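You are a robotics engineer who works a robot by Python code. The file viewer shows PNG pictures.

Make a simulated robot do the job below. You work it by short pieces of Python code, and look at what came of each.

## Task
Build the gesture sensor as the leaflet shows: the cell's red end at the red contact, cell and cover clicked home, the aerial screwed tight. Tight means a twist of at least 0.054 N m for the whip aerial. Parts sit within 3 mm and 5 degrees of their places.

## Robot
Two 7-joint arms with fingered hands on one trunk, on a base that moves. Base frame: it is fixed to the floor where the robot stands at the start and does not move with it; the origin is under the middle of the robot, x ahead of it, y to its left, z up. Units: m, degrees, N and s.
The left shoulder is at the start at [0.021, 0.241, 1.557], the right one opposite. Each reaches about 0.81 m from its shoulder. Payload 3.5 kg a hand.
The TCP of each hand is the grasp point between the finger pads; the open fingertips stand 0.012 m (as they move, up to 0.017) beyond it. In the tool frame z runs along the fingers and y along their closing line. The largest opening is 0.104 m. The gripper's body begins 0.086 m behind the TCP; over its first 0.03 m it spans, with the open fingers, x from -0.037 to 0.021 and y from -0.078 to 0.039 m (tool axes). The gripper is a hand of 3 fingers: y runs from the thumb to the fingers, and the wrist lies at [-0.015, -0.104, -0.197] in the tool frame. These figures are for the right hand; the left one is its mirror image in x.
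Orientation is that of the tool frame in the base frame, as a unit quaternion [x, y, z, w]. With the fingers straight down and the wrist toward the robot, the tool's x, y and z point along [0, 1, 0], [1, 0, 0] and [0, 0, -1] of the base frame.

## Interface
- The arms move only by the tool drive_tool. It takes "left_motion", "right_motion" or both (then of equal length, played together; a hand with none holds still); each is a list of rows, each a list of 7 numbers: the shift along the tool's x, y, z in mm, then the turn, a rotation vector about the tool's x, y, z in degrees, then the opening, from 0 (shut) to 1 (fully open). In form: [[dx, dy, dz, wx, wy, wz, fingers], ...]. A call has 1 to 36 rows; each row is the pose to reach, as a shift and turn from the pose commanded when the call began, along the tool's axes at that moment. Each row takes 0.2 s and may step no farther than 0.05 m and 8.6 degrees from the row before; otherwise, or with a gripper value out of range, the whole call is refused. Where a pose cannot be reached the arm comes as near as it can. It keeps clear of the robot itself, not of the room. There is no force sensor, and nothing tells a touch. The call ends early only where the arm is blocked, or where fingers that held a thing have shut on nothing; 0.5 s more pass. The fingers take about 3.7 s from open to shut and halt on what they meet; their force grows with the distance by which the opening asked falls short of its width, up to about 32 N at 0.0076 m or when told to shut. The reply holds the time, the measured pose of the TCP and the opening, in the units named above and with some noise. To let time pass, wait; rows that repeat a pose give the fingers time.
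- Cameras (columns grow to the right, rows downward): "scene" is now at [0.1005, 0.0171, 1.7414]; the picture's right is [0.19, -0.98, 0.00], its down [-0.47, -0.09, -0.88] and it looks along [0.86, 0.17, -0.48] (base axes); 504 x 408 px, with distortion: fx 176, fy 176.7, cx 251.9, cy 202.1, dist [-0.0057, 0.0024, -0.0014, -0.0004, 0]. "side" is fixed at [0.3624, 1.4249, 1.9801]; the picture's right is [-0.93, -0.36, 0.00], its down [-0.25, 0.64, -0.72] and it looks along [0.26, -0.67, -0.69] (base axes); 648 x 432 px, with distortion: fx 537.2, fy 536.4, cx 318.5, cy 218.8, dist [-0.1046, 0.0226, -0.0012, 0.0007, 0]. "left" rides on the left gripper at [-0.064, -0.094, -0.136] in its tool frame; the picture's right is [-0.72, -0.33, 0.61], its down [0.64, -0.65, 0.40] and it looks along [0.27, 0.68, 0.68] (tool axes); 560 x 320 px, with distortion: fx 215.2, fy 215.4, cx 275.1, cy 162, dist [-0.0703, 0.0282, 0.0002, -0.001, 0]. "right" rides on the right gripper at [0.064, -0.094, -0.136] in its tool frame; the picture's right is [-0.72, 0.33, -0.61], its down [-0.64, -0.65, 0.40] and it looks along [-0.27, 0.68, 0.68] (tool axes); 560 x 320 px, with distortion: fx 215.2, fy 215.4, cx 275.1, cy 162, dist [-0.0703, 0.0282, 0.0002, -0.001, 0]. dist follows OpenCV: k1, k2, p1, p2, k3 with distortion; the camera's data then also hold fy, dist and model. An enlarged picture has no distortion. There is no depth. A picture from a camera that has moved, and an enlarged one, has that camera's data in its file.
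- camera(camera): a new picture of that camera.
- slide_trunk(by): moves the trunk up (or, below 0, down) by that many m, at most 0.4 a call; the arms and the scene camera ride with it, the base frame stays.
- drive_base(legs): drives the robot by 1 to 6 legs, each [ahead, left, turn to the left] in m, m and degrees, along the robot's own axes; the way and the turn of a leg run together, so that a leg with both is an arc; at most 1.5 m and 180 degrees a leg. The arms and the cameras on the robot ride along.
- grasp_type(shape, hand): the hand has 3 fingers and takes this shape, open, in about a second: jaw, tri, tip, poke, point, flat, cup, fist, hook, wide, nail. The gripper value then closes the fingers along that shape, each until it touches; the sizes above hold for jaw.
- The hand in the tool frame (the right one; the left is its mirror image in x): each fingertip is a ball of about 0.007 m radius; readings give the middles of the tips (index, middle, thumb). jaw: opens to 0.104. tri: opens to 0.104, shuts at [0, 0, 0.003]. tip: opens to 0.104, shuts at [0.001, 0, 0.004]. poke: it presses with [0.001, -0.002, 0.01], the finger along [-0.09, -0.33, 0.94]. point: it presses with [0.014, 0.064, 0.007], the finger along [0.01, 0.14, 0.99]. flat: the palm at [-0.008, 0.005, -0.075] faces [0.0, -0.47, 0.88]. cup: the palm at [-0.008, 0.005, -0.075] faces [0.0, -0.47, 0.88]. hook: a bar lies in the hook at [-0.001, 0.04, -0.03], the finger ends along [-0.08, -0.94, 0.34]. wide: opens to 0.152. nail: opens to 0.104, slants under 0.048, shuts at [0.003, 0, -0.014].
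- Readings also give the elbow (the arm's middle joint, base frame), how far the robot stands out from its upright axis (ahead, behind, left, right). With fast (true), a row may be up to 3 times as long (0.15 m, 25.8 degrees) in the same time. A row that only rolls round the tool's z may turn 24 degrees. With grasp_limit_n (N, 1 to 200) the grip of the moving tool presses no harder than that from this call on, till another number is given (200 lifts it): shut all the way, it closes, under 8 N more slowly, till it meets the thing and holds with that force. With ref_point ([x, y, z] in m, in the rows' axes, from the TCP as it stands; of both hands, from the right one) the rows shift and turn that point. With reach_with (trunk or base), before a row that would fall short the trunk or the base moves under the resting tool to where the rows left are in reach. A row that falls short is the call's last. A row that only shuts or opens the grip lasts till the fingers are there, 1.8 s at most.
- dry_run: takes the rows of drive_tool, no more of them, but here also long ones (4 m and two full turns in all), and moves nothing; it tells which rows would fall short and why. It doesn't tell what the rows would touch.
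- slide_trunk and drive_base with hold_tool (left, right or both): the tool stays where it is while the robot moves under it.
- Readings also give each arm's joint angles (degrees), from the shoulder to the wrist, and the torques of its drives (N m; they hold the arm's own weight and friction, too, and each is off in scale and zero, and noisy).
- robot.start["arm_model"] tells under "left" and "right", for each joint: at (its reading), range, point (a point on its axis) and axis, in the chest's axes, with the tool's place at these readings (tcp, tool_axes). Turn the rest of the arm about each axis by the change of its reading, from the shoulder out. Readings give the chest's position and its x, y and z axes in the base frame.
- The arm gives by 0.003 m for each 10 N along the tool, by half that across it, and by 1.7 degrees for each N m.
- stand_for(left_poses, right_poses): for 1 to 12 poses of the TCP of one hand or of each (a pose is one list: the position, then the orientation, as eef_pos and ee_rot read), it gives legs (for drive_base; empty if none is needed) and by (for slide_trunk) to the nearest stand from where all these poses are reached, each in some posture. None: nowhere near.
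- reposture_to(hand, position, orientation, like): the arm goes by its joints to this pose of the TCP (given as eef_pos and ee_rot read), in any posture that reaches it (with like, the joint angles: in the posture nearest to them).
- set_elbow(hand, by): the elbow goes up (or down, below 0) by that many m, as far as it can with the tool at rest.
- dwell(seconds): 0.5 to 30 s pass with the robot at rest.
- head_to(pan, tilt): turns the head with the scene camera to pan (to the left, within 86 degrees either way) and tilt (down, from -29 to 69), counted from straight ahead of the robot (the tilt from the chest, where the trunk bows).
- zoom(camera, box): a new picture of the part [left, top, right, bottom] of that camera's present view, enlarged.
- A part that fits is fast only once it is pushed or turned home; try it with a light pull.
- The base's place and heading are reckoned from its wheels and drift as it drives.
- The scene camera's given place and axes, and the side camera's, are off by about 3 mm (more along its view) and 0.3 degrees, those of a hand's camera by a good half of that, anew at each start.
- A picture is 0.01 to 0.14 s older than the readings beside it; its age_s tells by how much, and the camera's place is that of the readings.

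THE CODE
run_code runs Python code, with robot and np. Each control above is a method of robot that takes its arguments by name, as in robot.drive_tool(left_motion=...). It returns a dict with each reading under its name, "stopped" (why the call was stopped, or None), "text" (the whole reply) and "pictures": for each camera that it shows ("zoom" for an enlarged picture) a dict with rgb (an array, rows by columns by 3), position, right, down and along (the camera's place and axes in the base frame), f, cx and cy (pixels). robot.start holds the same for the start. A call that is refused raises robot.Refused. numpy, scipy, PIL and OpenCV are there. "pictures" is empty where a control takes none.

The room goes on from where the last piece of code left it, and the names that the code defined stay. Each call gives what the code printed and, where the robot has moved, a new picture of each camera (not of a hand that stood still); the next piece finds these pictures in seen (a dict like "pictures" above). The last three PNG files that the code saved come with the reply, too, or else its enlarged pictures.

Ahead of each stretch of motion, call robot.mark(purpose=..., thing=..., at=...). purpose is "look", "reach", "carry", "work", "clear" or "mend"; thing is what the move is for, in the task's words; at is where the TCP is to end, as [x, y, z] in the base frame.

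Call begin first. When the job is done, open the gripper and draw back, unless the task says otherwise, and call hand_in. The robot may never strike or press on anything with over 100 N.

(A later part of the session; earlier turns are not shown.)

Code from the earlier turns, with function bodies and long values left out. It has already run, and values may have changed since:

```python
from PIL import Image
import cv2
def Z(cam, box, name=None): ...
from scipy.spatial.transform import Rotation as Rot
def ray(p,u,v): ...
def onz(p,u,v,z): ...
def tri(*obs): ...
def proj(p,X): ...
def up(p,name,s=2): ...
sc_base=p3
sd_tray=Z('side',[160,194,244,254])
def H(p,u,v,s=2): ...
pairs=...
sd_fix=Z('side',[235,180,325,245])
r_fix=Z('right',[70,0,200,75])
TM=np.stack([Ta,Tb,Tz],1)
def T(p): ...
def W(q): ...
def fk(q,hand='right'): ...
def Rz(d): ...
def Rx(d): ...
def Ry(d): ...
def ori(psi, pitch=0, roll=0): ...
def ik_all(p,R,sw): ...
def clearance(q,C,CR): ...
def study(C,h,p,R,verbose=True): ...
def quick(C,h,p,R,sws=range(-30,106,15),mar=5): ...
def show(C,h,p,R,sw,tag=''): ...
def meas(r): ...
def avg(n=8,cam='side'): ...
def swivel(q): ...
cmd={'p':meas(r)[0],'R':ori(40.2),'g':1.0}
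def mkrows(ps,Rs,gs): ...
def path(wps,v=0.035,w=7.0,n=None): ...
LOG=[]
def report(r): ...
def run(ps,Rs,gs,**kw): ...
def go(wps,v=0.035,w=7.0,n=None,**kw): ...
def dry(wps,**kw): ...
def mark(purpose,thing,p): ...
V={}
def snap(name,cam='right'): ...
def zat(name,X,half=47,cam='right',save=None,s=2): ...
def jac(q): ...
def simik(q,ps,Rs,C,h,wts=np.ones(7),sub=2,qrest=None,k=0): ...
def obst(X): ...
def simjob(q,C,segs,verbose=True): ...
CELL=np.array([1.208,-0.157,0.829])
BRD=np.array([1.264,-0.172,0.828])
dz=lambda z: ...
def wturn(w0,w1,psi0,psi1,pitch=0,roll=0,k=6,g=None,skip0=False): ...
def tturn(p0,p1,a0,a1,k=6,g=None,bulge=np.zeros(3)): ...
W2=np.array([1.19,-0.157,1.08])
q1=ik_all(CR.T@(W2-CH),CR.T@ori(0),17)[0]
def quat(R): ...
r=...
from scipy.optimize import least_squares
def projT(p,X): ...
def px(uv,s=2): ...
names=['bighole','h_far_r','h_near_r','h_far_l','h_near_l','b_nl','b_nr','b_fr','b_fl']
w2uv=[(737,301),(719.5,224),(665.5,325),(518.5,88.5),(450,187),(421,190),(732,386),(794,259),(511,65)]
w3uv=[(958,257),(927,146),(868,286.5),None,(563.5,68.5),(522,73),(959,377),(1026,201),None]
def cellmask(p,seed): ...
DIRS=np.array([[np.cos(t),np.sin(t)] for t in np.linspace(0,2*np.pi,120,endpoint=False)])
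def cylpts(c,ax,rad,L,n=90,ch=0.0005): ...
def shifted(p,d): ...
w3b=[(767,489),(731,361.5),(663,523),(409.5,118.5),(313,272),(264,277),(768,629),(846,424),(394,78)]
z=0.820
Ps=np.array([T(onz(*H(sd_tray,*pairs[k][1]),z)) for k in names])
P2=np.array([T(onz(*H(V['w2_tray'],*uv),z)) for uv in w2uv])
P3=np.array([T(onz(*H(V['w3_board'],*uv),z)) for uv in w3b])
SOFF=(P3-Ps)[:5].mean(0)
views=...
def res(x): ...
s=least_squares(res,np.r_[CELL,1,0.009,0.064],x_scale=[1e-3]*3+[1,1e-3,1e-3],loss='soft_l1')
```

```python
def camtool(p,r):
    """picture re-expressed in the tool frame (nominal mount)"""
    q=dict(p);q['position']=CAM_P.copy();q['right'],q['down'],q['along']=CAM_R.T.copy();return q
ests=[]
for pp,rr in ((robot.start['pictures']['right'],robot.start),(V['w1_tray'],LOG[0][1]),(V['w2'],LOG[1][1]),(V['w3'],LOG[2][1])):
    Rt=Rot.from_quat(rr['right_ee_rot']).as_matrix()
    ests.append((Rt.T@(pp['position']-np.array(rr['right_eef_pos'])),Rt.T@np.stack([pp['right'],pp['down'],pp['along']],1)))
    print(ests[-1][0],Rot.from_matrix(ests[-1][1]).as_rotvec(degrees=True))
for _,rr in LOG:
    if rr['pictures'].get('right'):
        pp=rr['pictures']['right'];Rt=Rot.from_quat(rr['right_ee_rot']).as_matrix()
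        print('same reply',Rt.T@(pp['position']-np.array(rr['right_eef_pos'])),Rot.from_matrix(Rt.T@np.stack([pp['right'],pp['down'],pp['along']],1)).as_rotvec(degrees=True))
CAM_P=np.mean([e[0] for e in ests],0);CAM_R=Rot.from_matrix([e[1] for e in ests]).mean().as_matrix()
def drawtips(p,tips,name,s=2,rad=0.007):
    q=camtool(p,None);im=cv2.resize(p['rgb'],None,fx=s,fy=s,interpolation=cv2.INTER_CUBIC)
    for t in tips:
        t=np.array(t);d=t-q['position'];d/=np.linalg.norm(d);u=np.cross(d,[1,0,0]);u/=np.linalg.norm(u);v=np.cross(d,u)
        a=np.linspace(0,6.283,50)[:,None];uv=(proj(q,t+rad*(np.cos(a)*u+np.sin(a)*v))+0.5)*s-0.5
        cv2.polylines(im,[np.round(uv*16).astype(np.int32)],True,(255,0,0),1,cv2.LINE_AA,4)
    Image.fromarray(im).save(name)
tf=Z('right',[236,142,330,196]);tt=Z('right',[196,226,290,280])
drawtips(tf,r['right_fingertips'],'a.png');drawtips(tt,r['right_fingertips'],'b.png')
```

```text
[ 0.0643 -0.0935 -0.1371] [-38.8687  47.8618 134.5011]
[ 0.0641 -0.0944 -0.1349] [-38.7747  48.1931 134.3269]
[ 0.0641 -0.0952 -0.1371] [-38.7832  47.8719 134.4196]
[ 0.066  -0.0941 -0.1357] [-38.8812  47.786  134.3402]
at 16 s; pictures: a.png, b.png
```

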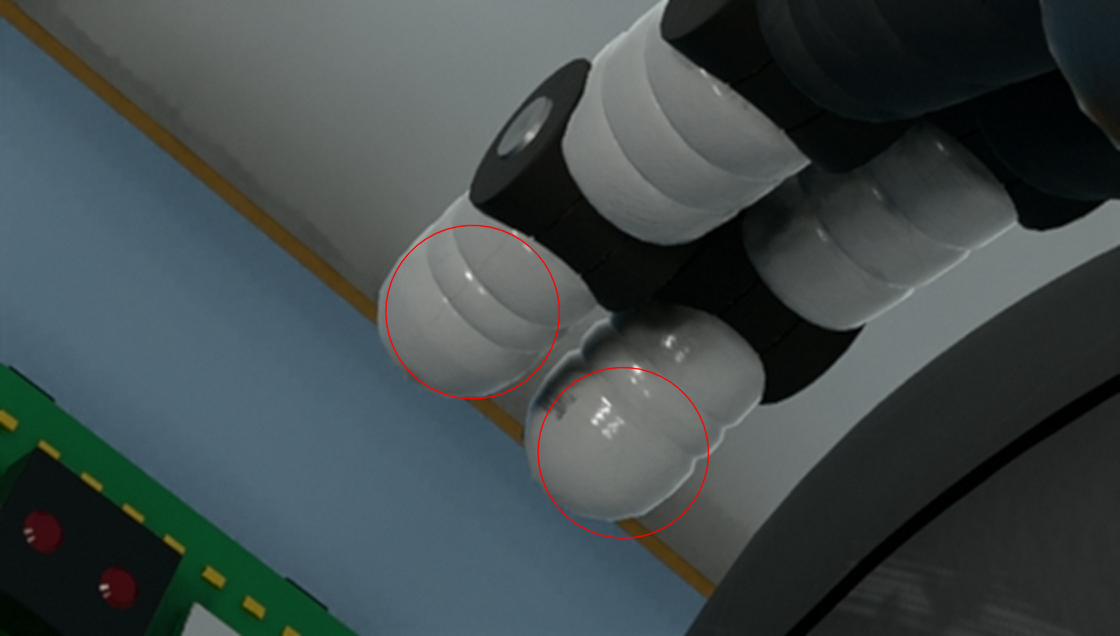

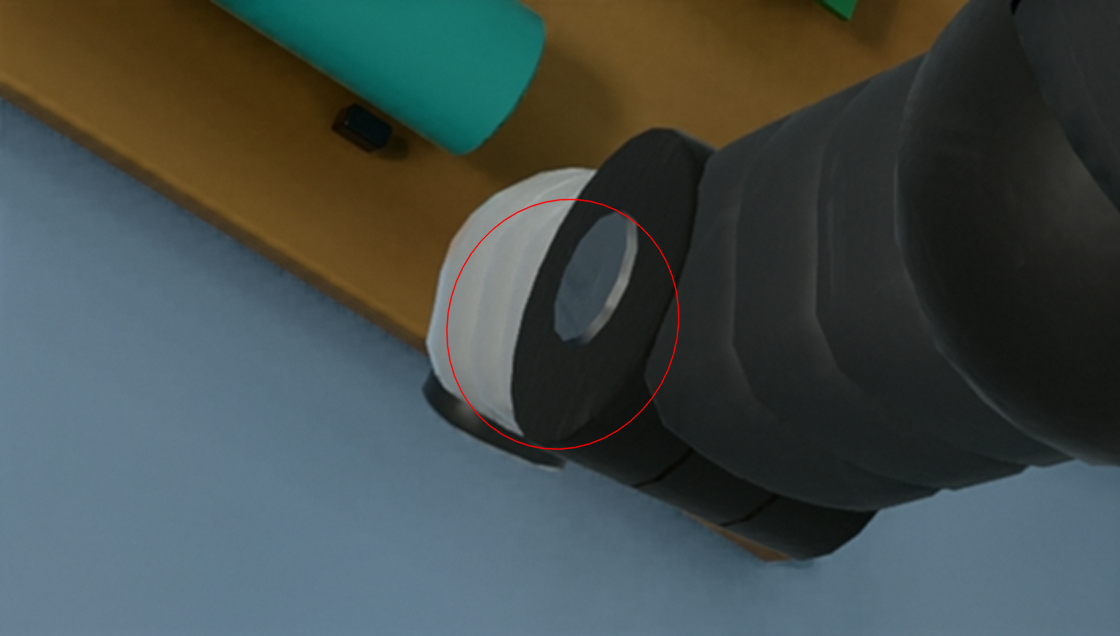

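```python
CAM_P=np.array([0.064,-0.094,-0.136])
# fixture frame: x = away (A), y = left (B), origin = middle of the four posts at shoulder height
FP=dict(hx=0.0168,hy=0.0356,zpin=0.004,ys=-0.0515,zs=0.02,zss=0.014,rox=0.025,royl=0.05,royr=-0.069,zr=-0.018,rt=0.0025,fx=0.0275,zf=-0.022,zp=-0.026,px_=0.055,pyl=0.088,pyr=-0.107)
def fixpts(F):
    d={}
    for a,sa in (('f',1),('n',-1)):
        for b,sb in (('l',1),('r',-1)):
            k=a+b;d['pin_'+k]=[sa*F['hx'],sb*F['hy'],F['zpin']];d['sh_'+k]=[sa*F['hx'],sb*F['hy'],0]
            y=F['roy'+b];d['ro_'+k]=[sa*F['rox'],y,F['zr']];d['ri_'+k]=[sa*(F['rox']-F['rt']),y-sb*F['rt'],F['zr']]
            d['fl_'+k]=[sa*F['fx'],y+sb*(F['fx']-F['rox']),F['zf']];d['fb_'+k]=[sa*F['fx'],y+sb*(F['fx']-F['rox']),F['zp']];d['pl_'+k]=[sa*F['px_'],F['py'+b],F['zp']]
    d['stud']=[0,F['ys'],F['zs']];d['studsh']=[0,F['ys'],F['zss']]
    return {k:np.array(v) for k,v in d.items()}
o_r={'pin_fl':(428,85),'pin_nl':(408,156),'pin_fr':(704,221),'pin_nr':(692,289),'stud':(766,240),'sh_fl':(426,103),'sh_nl':(406,173),'sh_fr':(700,238),'sh_nr':(688,306),'studsh':(761,264),
'ro_fl':(376,112),'ro_nl':(343,209),'ro_fr':(801,313),'ro_nr':(789,411),'ri_fl':(385,125),'ri_nl':(358,208),'ri_fr':(790,319),'ri_nr':(780,400),'fl_fl':(360,114),'fl_nl':(324,229),'fl_fr':(809,323),'fl_nr':(796,430),'fb_nr':(794,441),'fb_nl':(325,239),'pl_nl':(138,236),'pl_nr':(901,545),'pl_fr':(917,337)}
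o_s={'pin_fl':(148,164),'pin_nl':(165.5,210),'pin_fr':(283,123),'pin_nr':(304.5,168),'stud':(321.5,114),'pl_fr':(388,83),'pl_nr':(464,226),'pl_fl':(35,188),'pl_nl':(85,347),'ro_fl':(122,193),'ro_nl':(147,262),'ro_fr':(340,127),'ro_nr':(372,194),'fl_fl':(114,197),'fl_nl':(143,273),'fl_nr':(380,200)}
o_d={'pl_fr':(275,230),'pl_nr':(720,162),'pl_fl':(390,785),'ro_fr':(421,284),'fl_fr':(406,293),'fl_nr':(635,259),'ro_nr':(621,256),'fl_fl':(485,645),'ro_fl':(497,616)}
keys=[k for k in FP if k not in('hx','hy')]
def res(x):
    F=dict(FP);F.update(zip(keys,x[10:]));d=fixpts(F);out=[]
    for i,(p,o,s_) in enumerate(((r_fix,o_r,2),(sc_base,o_s,1),(sd_fix,o_d,2))):
        X=np.array([d[k] for k in o])@Rz(x[9]).T+x[3*i:3*i+3]
        out.append((projT(p,X)-px(list(o.values()),s_)).ravel())
    out.append((x[0:3]-x[3:6])/0.006);out.append((x[0:3]-x[6:9])/0.006)
    return np.concatenate(out)
s=least_squares(res,np.r_[[0.978,-0.214,0.835]*3,-1.5,[FP[k] for k in keys]],x_scale='jac')
print(s.x[:10],np.std(s.fun));FP.update(zip(keys,s.x[10:]));print({k:round(v*1000,1) for k,v in FP.items()})
c0=s.x[:3];Rf=Rz(s.x[9])
for z in (-0.020,-0.022,-0.024): print(z,[Rf.T@(T(onz(*H(r_fix,*uv),c0[2]+z))-c0) for uv in ((424,173),(738,357),(600,301),(606,274))])
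```

```text
[ 0.971  -0.2126  0.8374  0.9722 -0.2142  0.8449  0.9741 -0.2114  0.8436  2.0922] 0.7930824440262777
{'hx': 16.8, 'hy': 35.6, 'zpin': np.float64(6.3), 'ys': np.float64(-51.6), 'zs': np.float64(21.9), 'zss': np.float64(13.1), 'rox': np.float64(24.3), 'royl': np.float64(48.4), 'royr': np.float64(-68.3), 'zr': np.float64(-15.8), 'rt': np.float64(3.2), 'fx': np.float64(27.5), 'zf': np.float64(-20.3), 'zp': np.float64(-25.1), 'px_': np.float64(55.1), 'pyl': np.float64(87.0), 'pyr': np.float64(-106.6)}
-0.02 [array([ 0.0131,  0.0344, -0.02  ]), array([-0.0045, -0.0524, -0.02  ]), array([-0.0076, -0.0137, -0.02  ]), array([ 0.0058, -0.0138, -0.02  ])]
-0.022 [array([ 0.0157,  0.0346, -0.022 ]), array([-0.0019, -0.0526, -0.022 ]), array([-0.005 , -0.0137, -0.022 ]), array([ 0.0084, -0.0138, -0.022 ])]
-0.024 [array([ 0.0183,  0.0348, -0.024 ]), array([ 0.0006, -0.0527, -0.024 ]), array([-0.0025, -0.0137, -0.024 ]), array([ 0.011 , -0.0138, -0.024 ])]
at 16 s; pictures: none, as the robot has not moved
```

```python
r=go([((1.2102,-0.1597,0.852),ori(1.5),0.27)],v=0.025)
zat('c1_cell',(1.21,-0.161,0.818),half=80,save='a.png');zat('c1_board',(1.265,-0.18,0.82),half=80,save='b.png')
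zat('c1_side',np.array([1.21,-0.161,0.835])-SOFF,half=50,cam='side',save='c.png')
```

```text
t 18.7 stopped None | cmd [ 1.2102 -0.1597  0.852 ] err mm [ 2.  -0.9  1. ] rot err [ 0.1   0.06 -0.12] w 0.0279
  q [1.1, 18.3, 30.6, 66.7, 13.4, -40.1, 4.3] sw 22 elbow [ 0.8429 -0.186   1.1397] chest [0.5837 0.0482 1.4226]
  tau [6.73, 6.45, 0.27, 4.29, 0.2, 0.57, -0.15] tips [[0.0061, 0.0208, 0.0044], [-0.0103, 0.0218, 0.0035], [0.0002, -0.0217, 0.0029]]
at 19 s; pictures: scene, right, side, a.png, b.png, c.png
```

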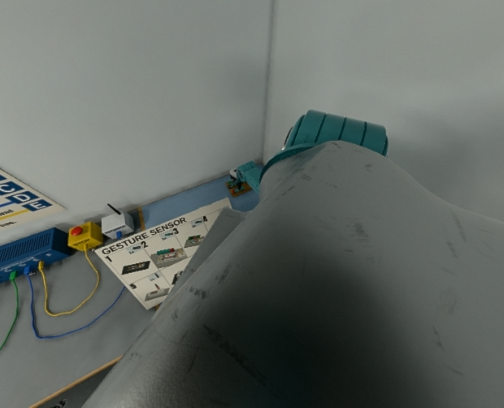

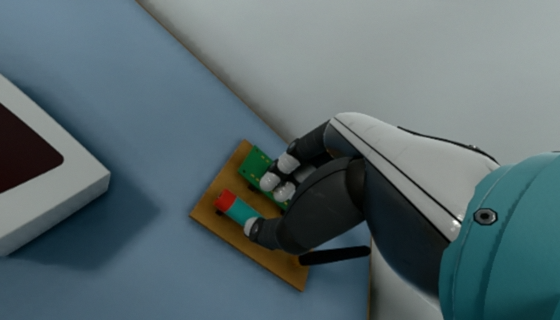

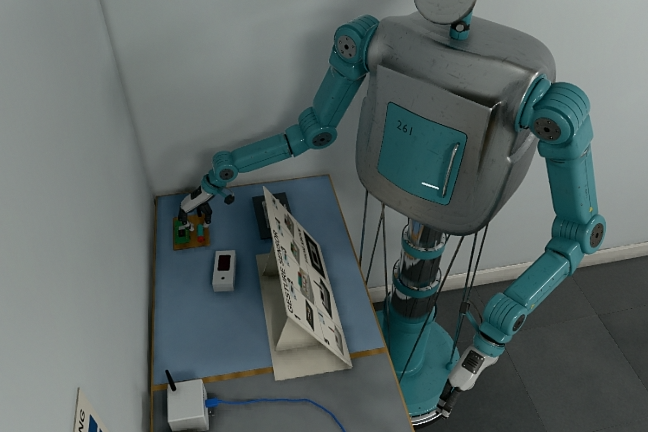

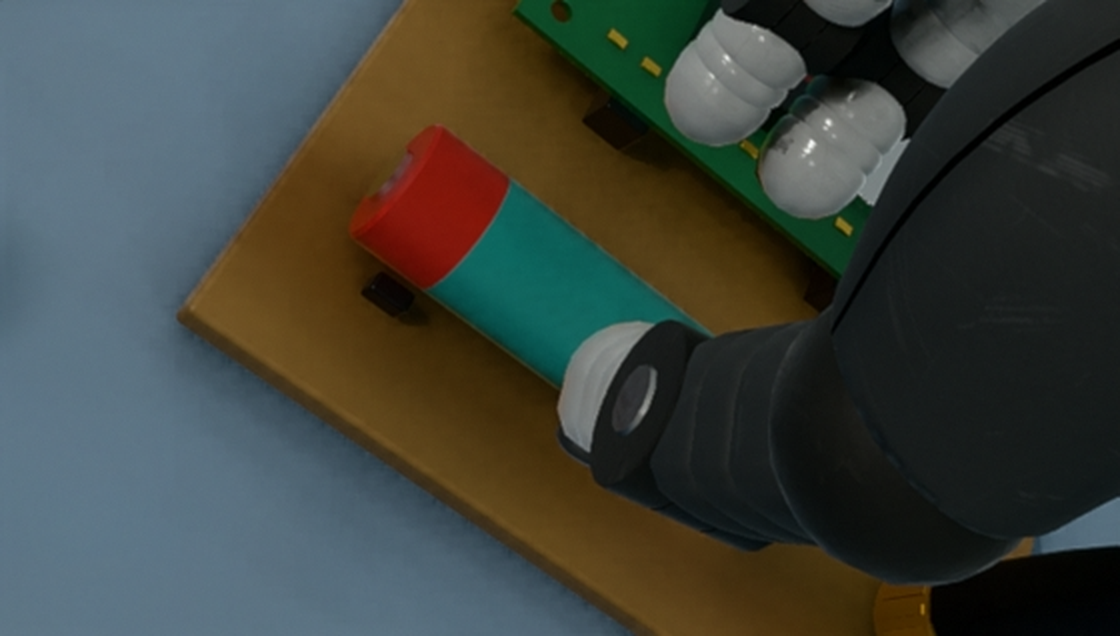

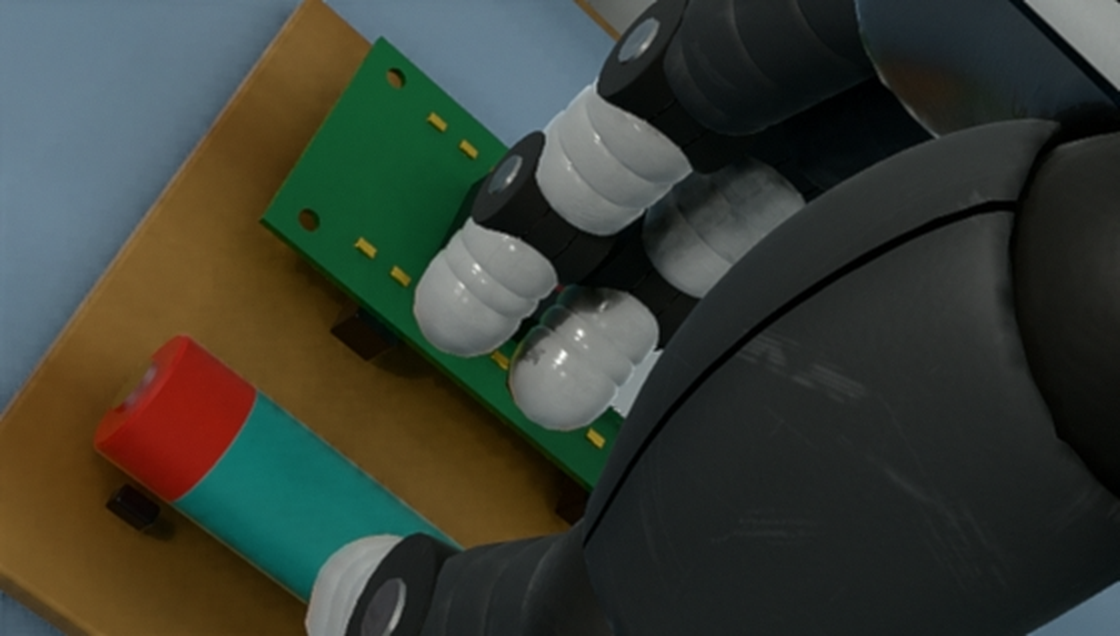

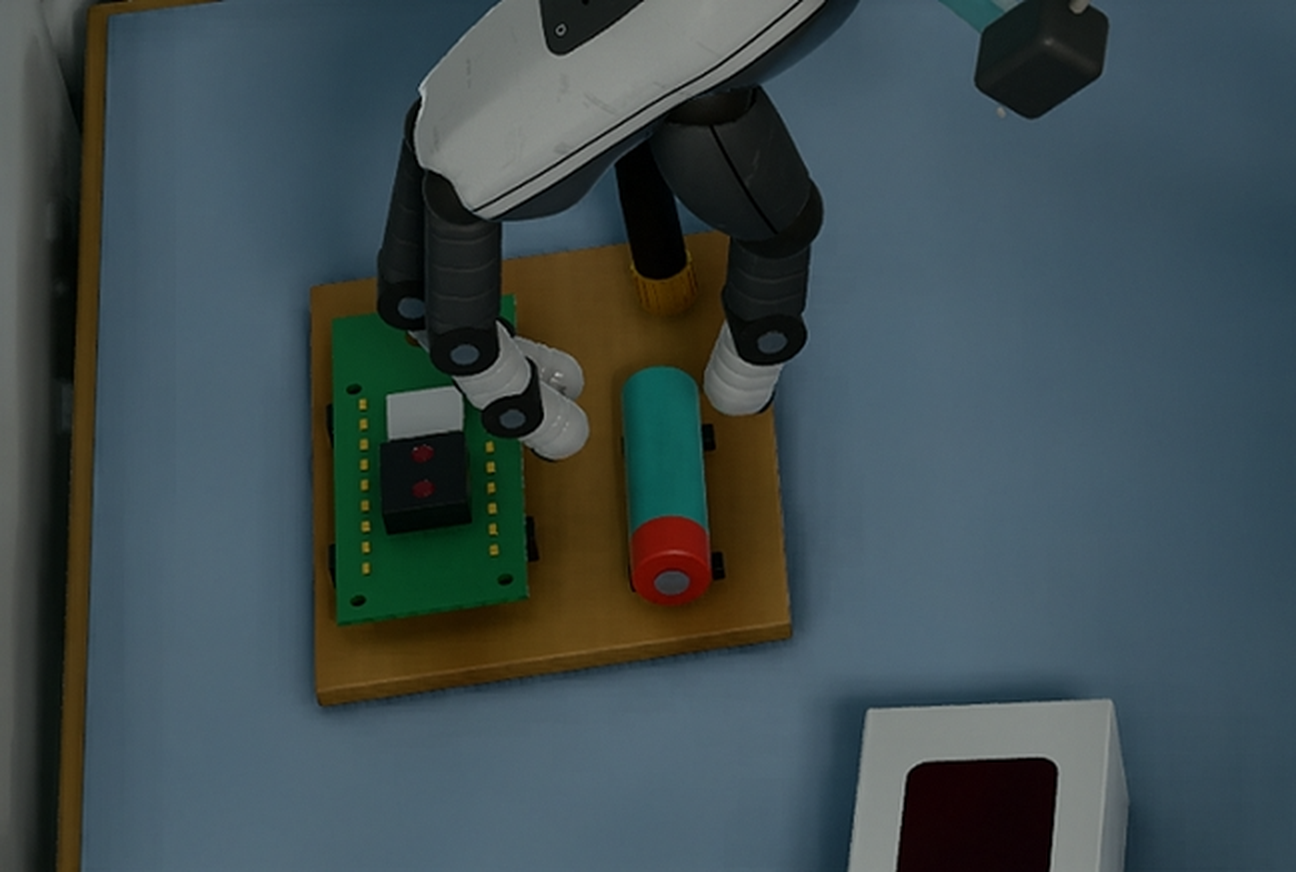

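```python
def atcmd(p,c=None):
    c=c or p['cmd'];q=dict(p);q['position']=W(c['p']+c['R']@CAM_P);M=TM@c['R']@CAM_R;q['right'],q['down'],q['along']=M.T.copy();return q
p3=atcmd(V['w3_board']);p3c=atcmd(V['w3_cell2']);pc1=atcmd(V['c1_board']);pc1c=atcmd(V['c1_cell']);p2_=atcmd(V['w2_tray'])
for nm,obs in {'h_far_l':[H(p2_,518.5,88.5),H(p3,409.5,118.5),H(pc1,395.5,77.5)],'h_near_l':[H(p2_,450,187),H(p3,313,272),H(pc1,309,219)],'b_fl':[H(p2_,511,65),H(p3,394,78),H(pc1,381,37)],'b_nl':[H(p2_,421,190),H(p3,264,277),H(pc1,261,219)],
 'tray_nl':[H(p2_,219,378),H(p3c,69,356),H(pc1c,177,314)]}.items():
    X,e=tri(*obs);print(nm,T(X),np.round(e,4),[T(onz(*o,0.820))[:2] for o in obs])
def overlay(p,segs,name,s=2,tool=False,im=None):
    if im is None: im=cv2.resize(p['rgb'],None,fx=s,fy=s,interpolation=cv2.INTER_CUBIC)
    for X in segs:
        uv=((proj(p,X) if tool else projT(p,X))+0.5)*s-0.5
        if len(uv)==1: cv2.circle(im,tuple(int(k) for k in np.round(uv[0]*16)),32,(255,0,255),-1,cv2.LINE_AA,4)
        else: cv2.polylines(im,[np.round(uv*16).astype(np.int32)],False,(255,255,0),1,cv2.LINE_AA,4)
    if name: Image.fromarray(im).save(name)
    return im
def ball(p,c,rad=0.007):
    d=c-T(p['position']);d/=np.linalg.norm(d);u=np.cross(d,[1,0,0]);u/=np.linalg.norm(u);v=np.cross(d,u);a=np.linspace(0,6.283,50)[:,None]
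    return c+rad*(np.cos(a)*u+np.sin(a)*v)
cy=cylpts(np.array([1.2102,-0.1612,0.8184]),Rz(1.6)@[0,1,0],0.0091,0.0635).reshape(4,-1,3)
overlay(pc1c,list(cy),'a.png')
ps_=shifted(V['c1_side'],SOFF)
overlay(ps_,list(cy)+[ball(ps_,cmd['p']+cmd['R']@np.array(t)) for t in r['right_fingertips']],'b.png');
```

```text
h_far_l [ 1.2862 -0.1368  0.8125] [0.0001 0.0004 0.0003] [array([ 1.2827, -0.1359]), array([ 1.2808, -0.1359]), array([ 1.2789, -0.1348])]
h_near_l [ 1.2521 -0.1379  0.812 ] [0.0002 0.0004 0.0002] [array([ 1.2491, -0.1368]), array([ 1.2474, -0.1369]), array([ 1.2459, -0.1359])]
b_fl [ 1.2906 -0.1308  0.8128] [0.0002 0.0003 0.0004] [array([ 1.2872, -0.1303]), array([ 1.2852, -0.1299]), array([ 1.2835, -0.1291])]
b_nl [ 1.2479 -0.1323  0.8096] [0.0002 0.0005 0.0003] [array([ 1.2442, -0.1312]), array([ 1.2418, -0.1312]), array([ 1.2403, -0.1301])]
tray_nl [ 1.1889 -0.1222  0.7913] [0.0001 0.0002 0.0001] [array([ 1.1827, -0.12  ]), array([ 1.1799, -0.1194]), array([ 1.178 , -0.1187])]
at 19 s; pictures: a.png, b.png
```

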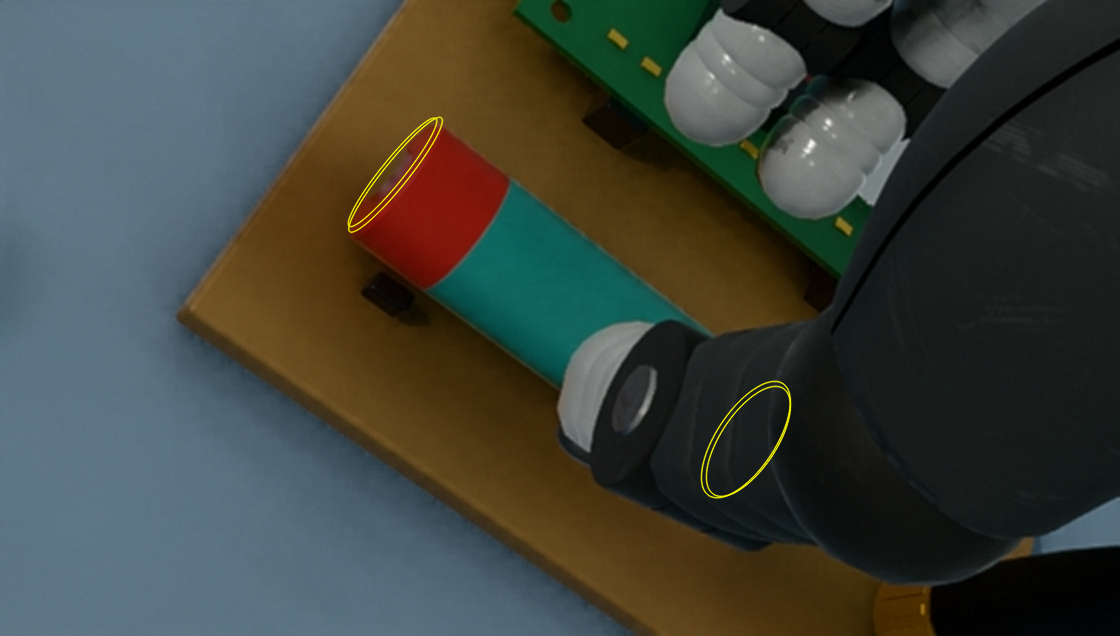

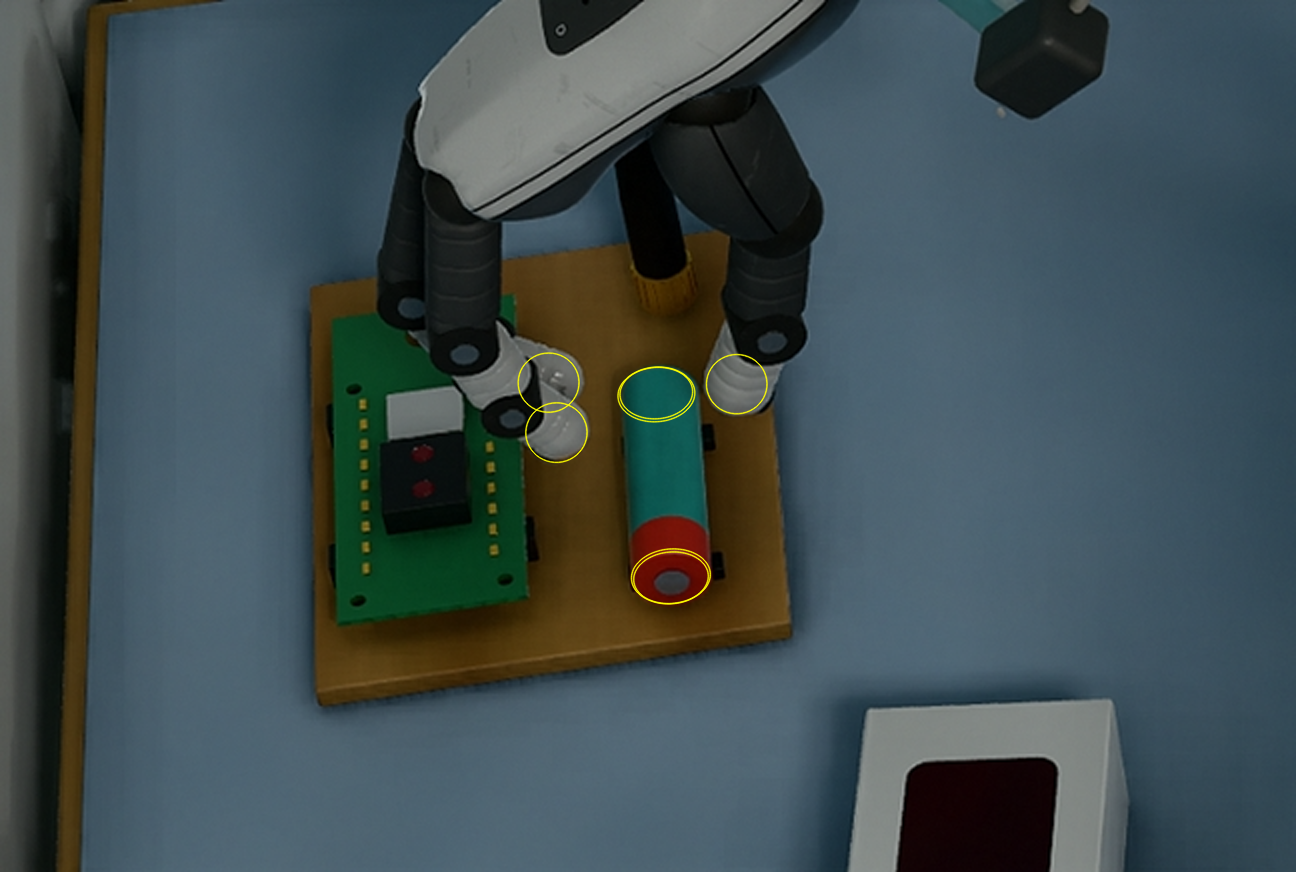

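```python
r=go([((1.2097,-0.1600,0.840),None,0.235),((1.2097,-0.1600,0.8243),None,0.235)],v=0.012)
def grip(g,n=1,**kw): return run([cmd['p']]*n,[cmd['R']]*n,[g]*n,**kw)
zat('c2_cell',(1.21,-0.161,0.818),half=80)
r=grip(0.0,2,grasp_limit_n=20)
zat('c3_cell',(1.21,-0.161,0.818),half=80,save='a.png')
zat('c3_side',np.array([1.21,-0.161,0.825])-SOFF,half=50,cam='side',save='b.png');
```

```text
t 20.2 stopped None | cmd [ 1.2097 -0.16    0.8243] err mm [0.2 0.1 1. ] rot err [ 0.    0.   -0.12] w 0.0238
  q [3.6, 19.0, 29.4, 57.6, 14.5, -33.3, 2.6] sw 22 elbow [ 0.8567 -0.183   1.1431] chest [0.5837 0.0482 1.4226]
  tau [6.34, 7.05, 0.79, 4.1, 0.23, 0.5, -0.16] tips [[0.0057, 0.0192, 0.0037], [-0.0111, 0.0201, 0.0041], [0.0001, -0.0203, 0.0041]]
t 21.6 stopped None | cmd [ 1.2097 -0.16    0.8243] err mm [ 1.5 -0.8  1. ] rot err [ 0.16 -0.04 -0.12] w 0.0106
  q [3.7, 19.0, 29.4, 57.5, 14.5, -33.3, 2.6] sw 22 elbow [ 0.8567 -0.183   1.1431] chest [0.5835 0.0483 1.4227]
  tau [6.07, 6.19, 0.68, 3.0, 0.32, 0.19, -0.2] tips [[0.0045, 0.0115, 0.0039], [-0.0112, 0.0116, 0.0033], [0.0001, -0.0125, 0.0029]]
at 22 s; pictures: scene, right, side, a.png, b.png
```

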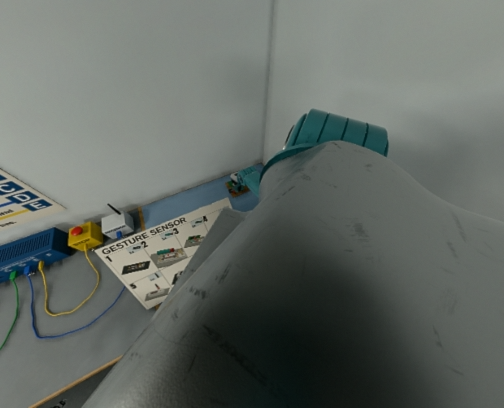

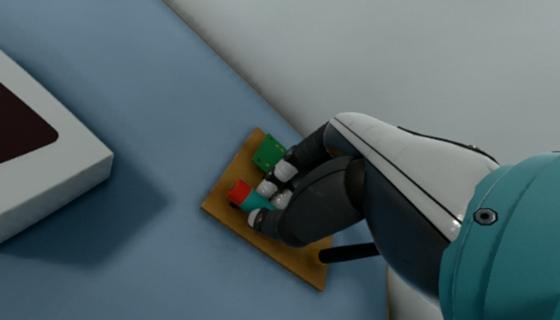

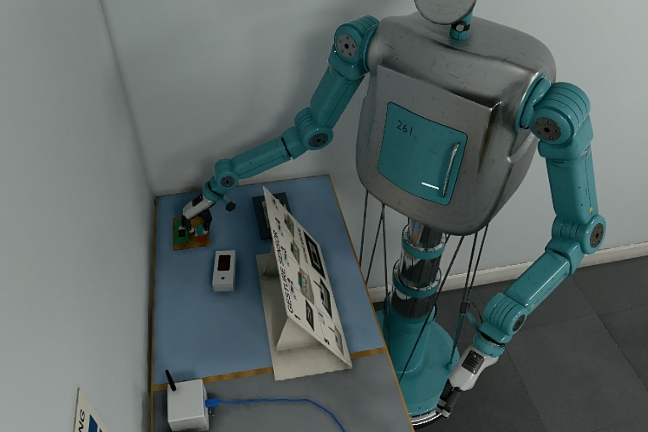

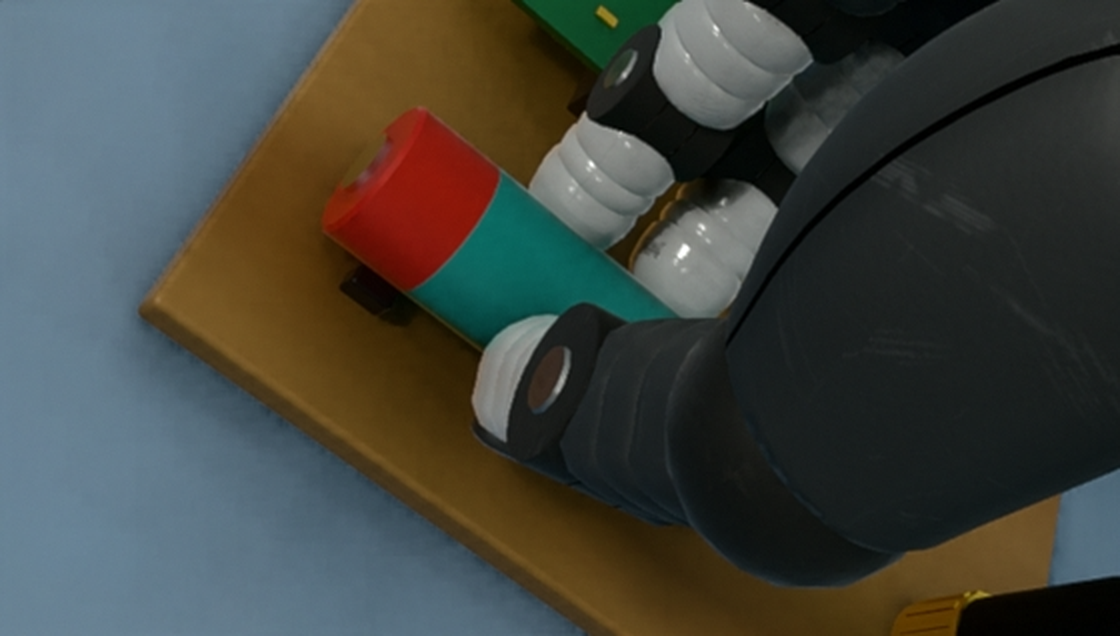

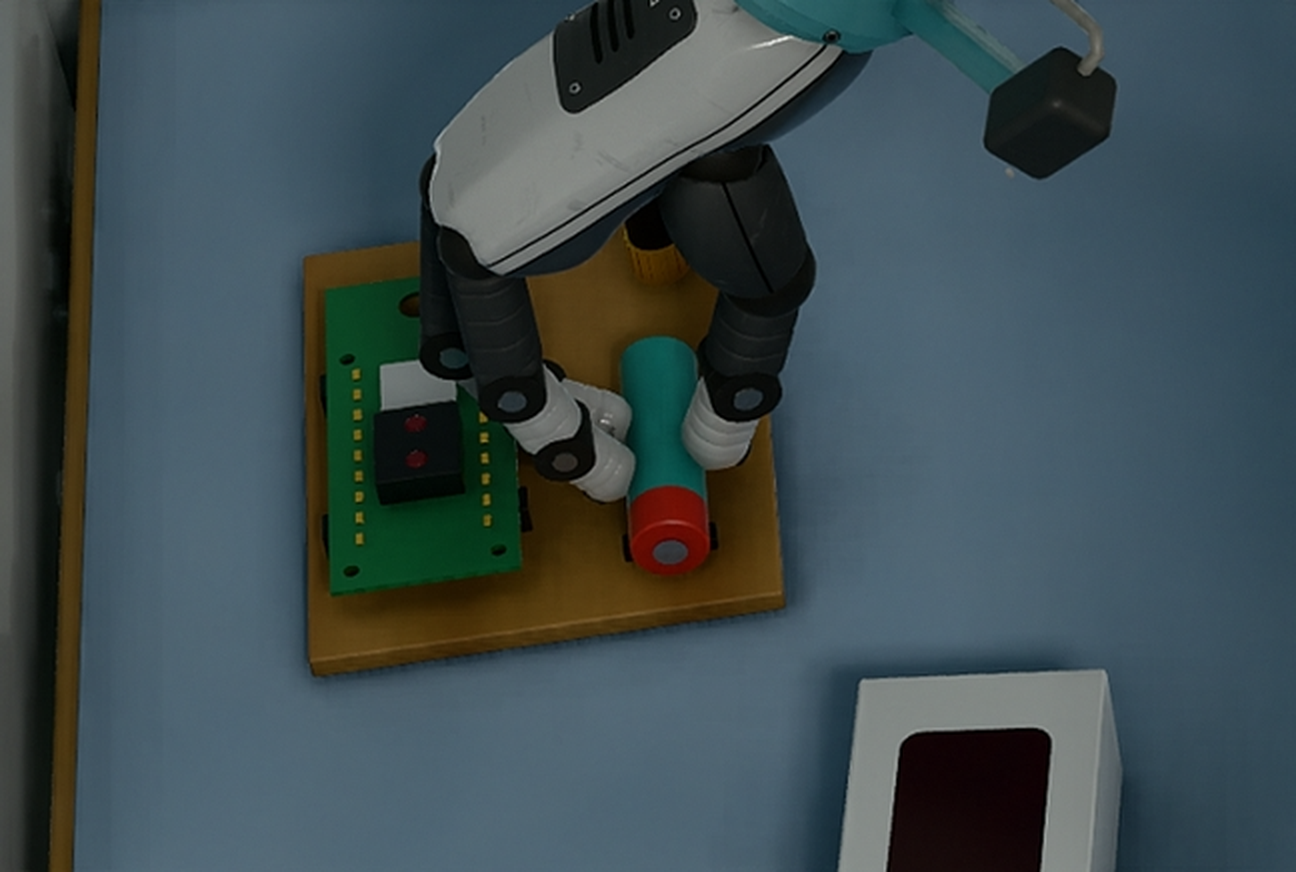

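```python
tips=np.array(r['right_fingertips'])
ps_=shifted(V['c3_side'],SOFF)
overlay(ps_,list(cy)+[ball(ps_,cmd['p']+cmd['R']@t) for t in tips],'a.png');
pc=atcmd(V['c3_cell'])
overlay(pc,list(cy)+[ball(pc,cmd['p']+cmd['R']@t) for t in tips],'b.png');
p=zat('c3_scene',(1.21,-0.161,0.825),half=20,cam='scene');
overlay(p,list(cy)+[ball(p,cmd['p']+cmd['R']@t) for t in tips],'c.png');
```

```text
at 22 s; pictures: a.png, b.png, c.png
```

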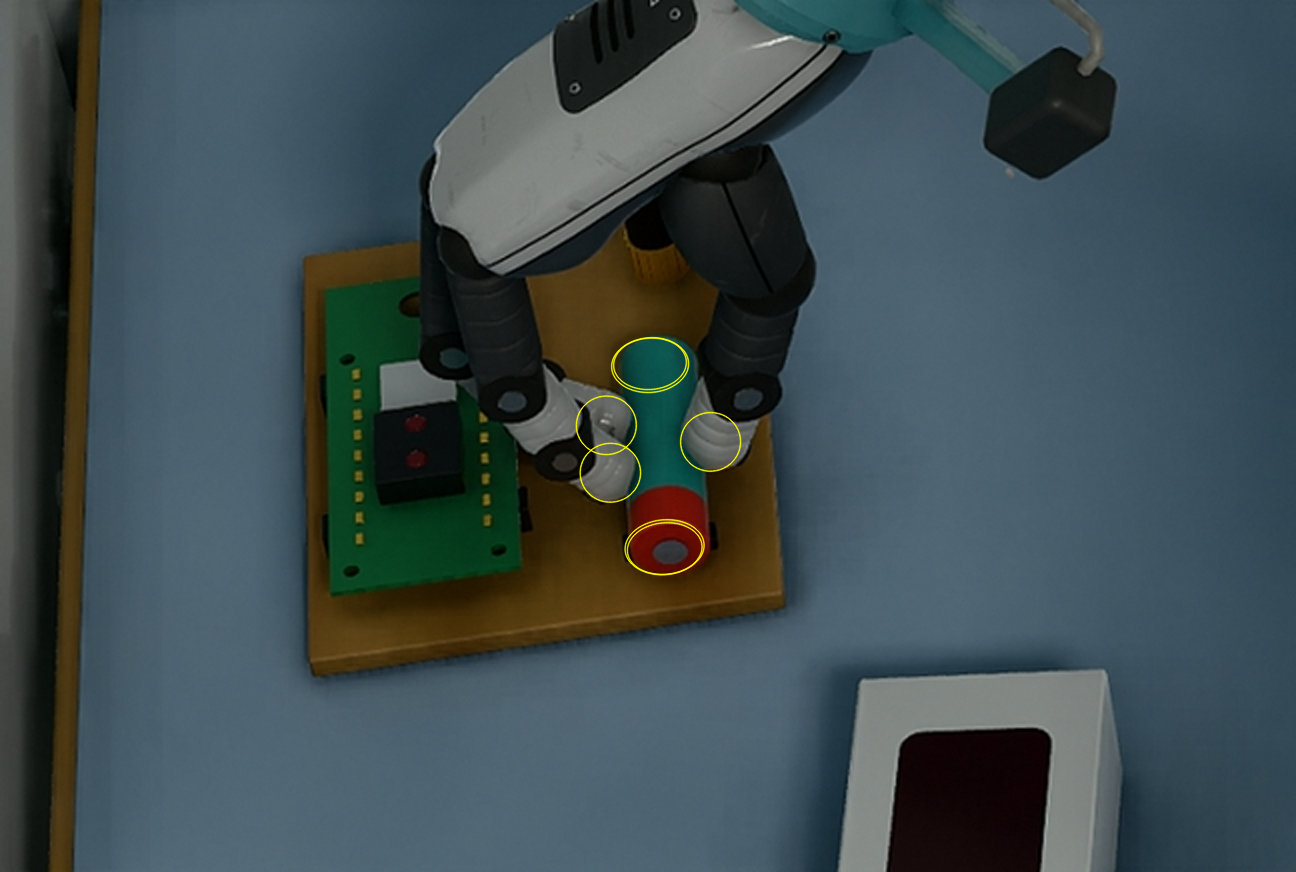

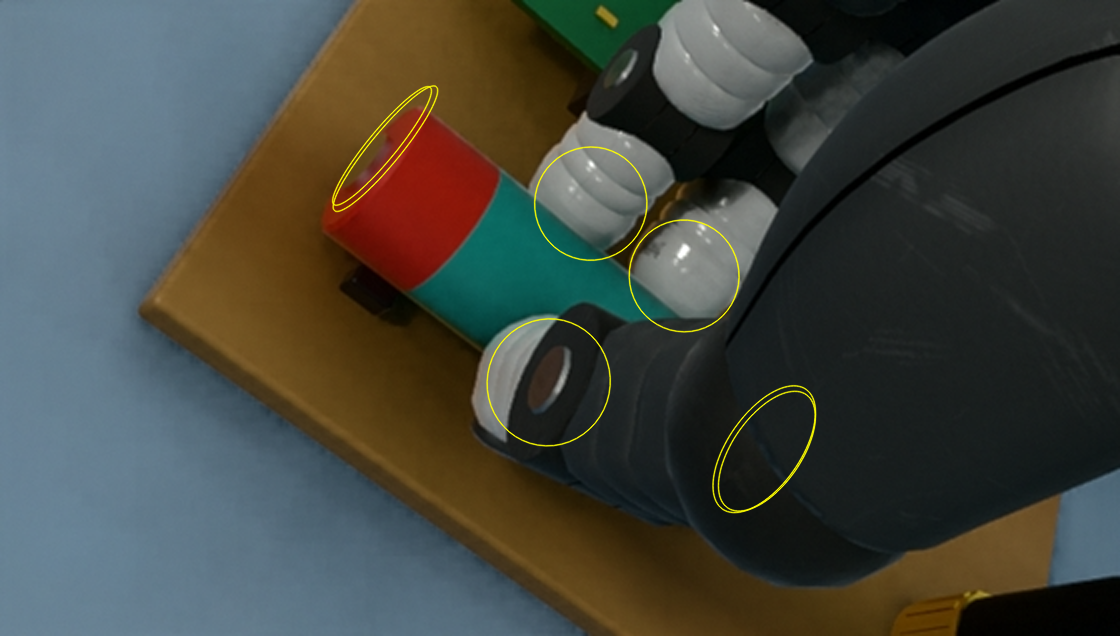

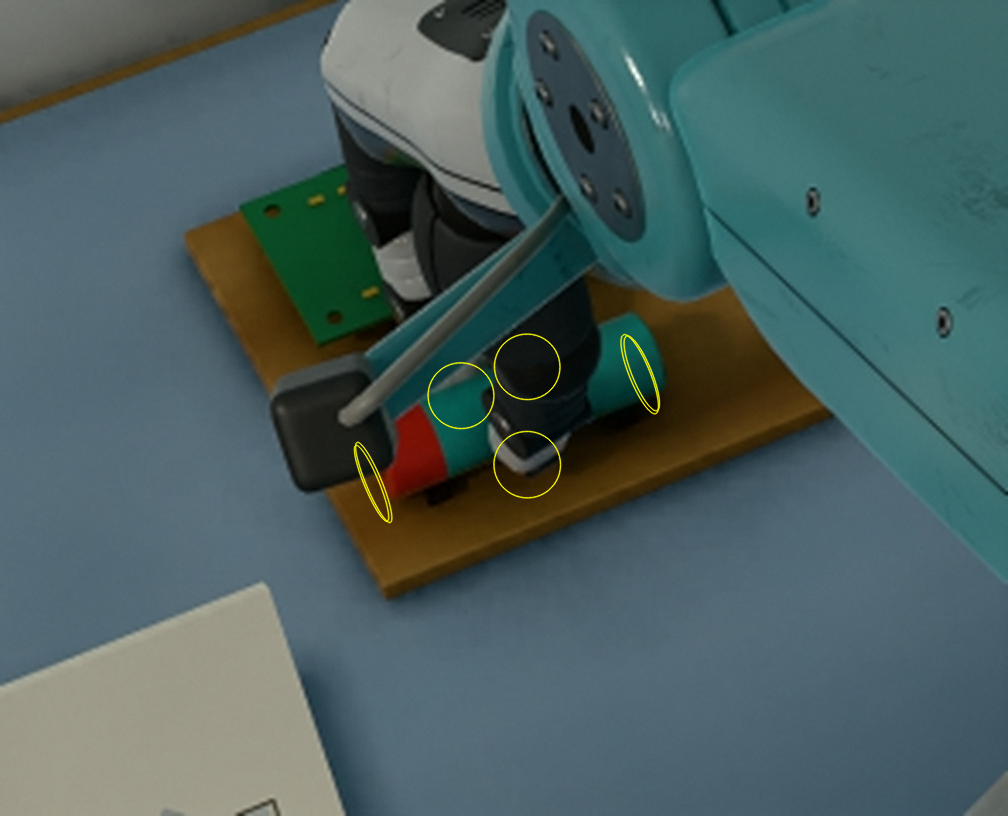

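```python
mark('carry','cell',(0.978,-0.197,0.83))
r=go([((1.2097,-0.1600,0.850),None,None)],v=0.008)
zat('c4_cell',cmd['p']-dz(0.008),half=80,save='a.png')
zat('c4_side',np.array([1.21,-0.161,0.835])-SOFF,half=50,cam='side',save='b.png');
```

```text
t 23.2 stopped None | cmd [ 1.2097 -0.16    0.85  ] err mm [-0.7 -0.7 -0.2] rot err [ 0.1   0.06 -0.12] w 0.0101
  q [1.1, 18.2, 30.5, 66.3, 13.4, -39.6, 4.4] sw 22 elbow [ 0.8385 -0.1907  1.1404] chest [0.5839 0.0482 1.4226]
  tau [6.87, 7.16, 1.02, 4.62, 0.12, 0.61, -0.13] tips [[0.0045, 0.0115, 0.0039], [-0.0112, 0.0116, 0.0033], [0.0001, -0.0125, 0.0029]]
at 23 s; pictures: scene, right, side, a.png, b.png
```

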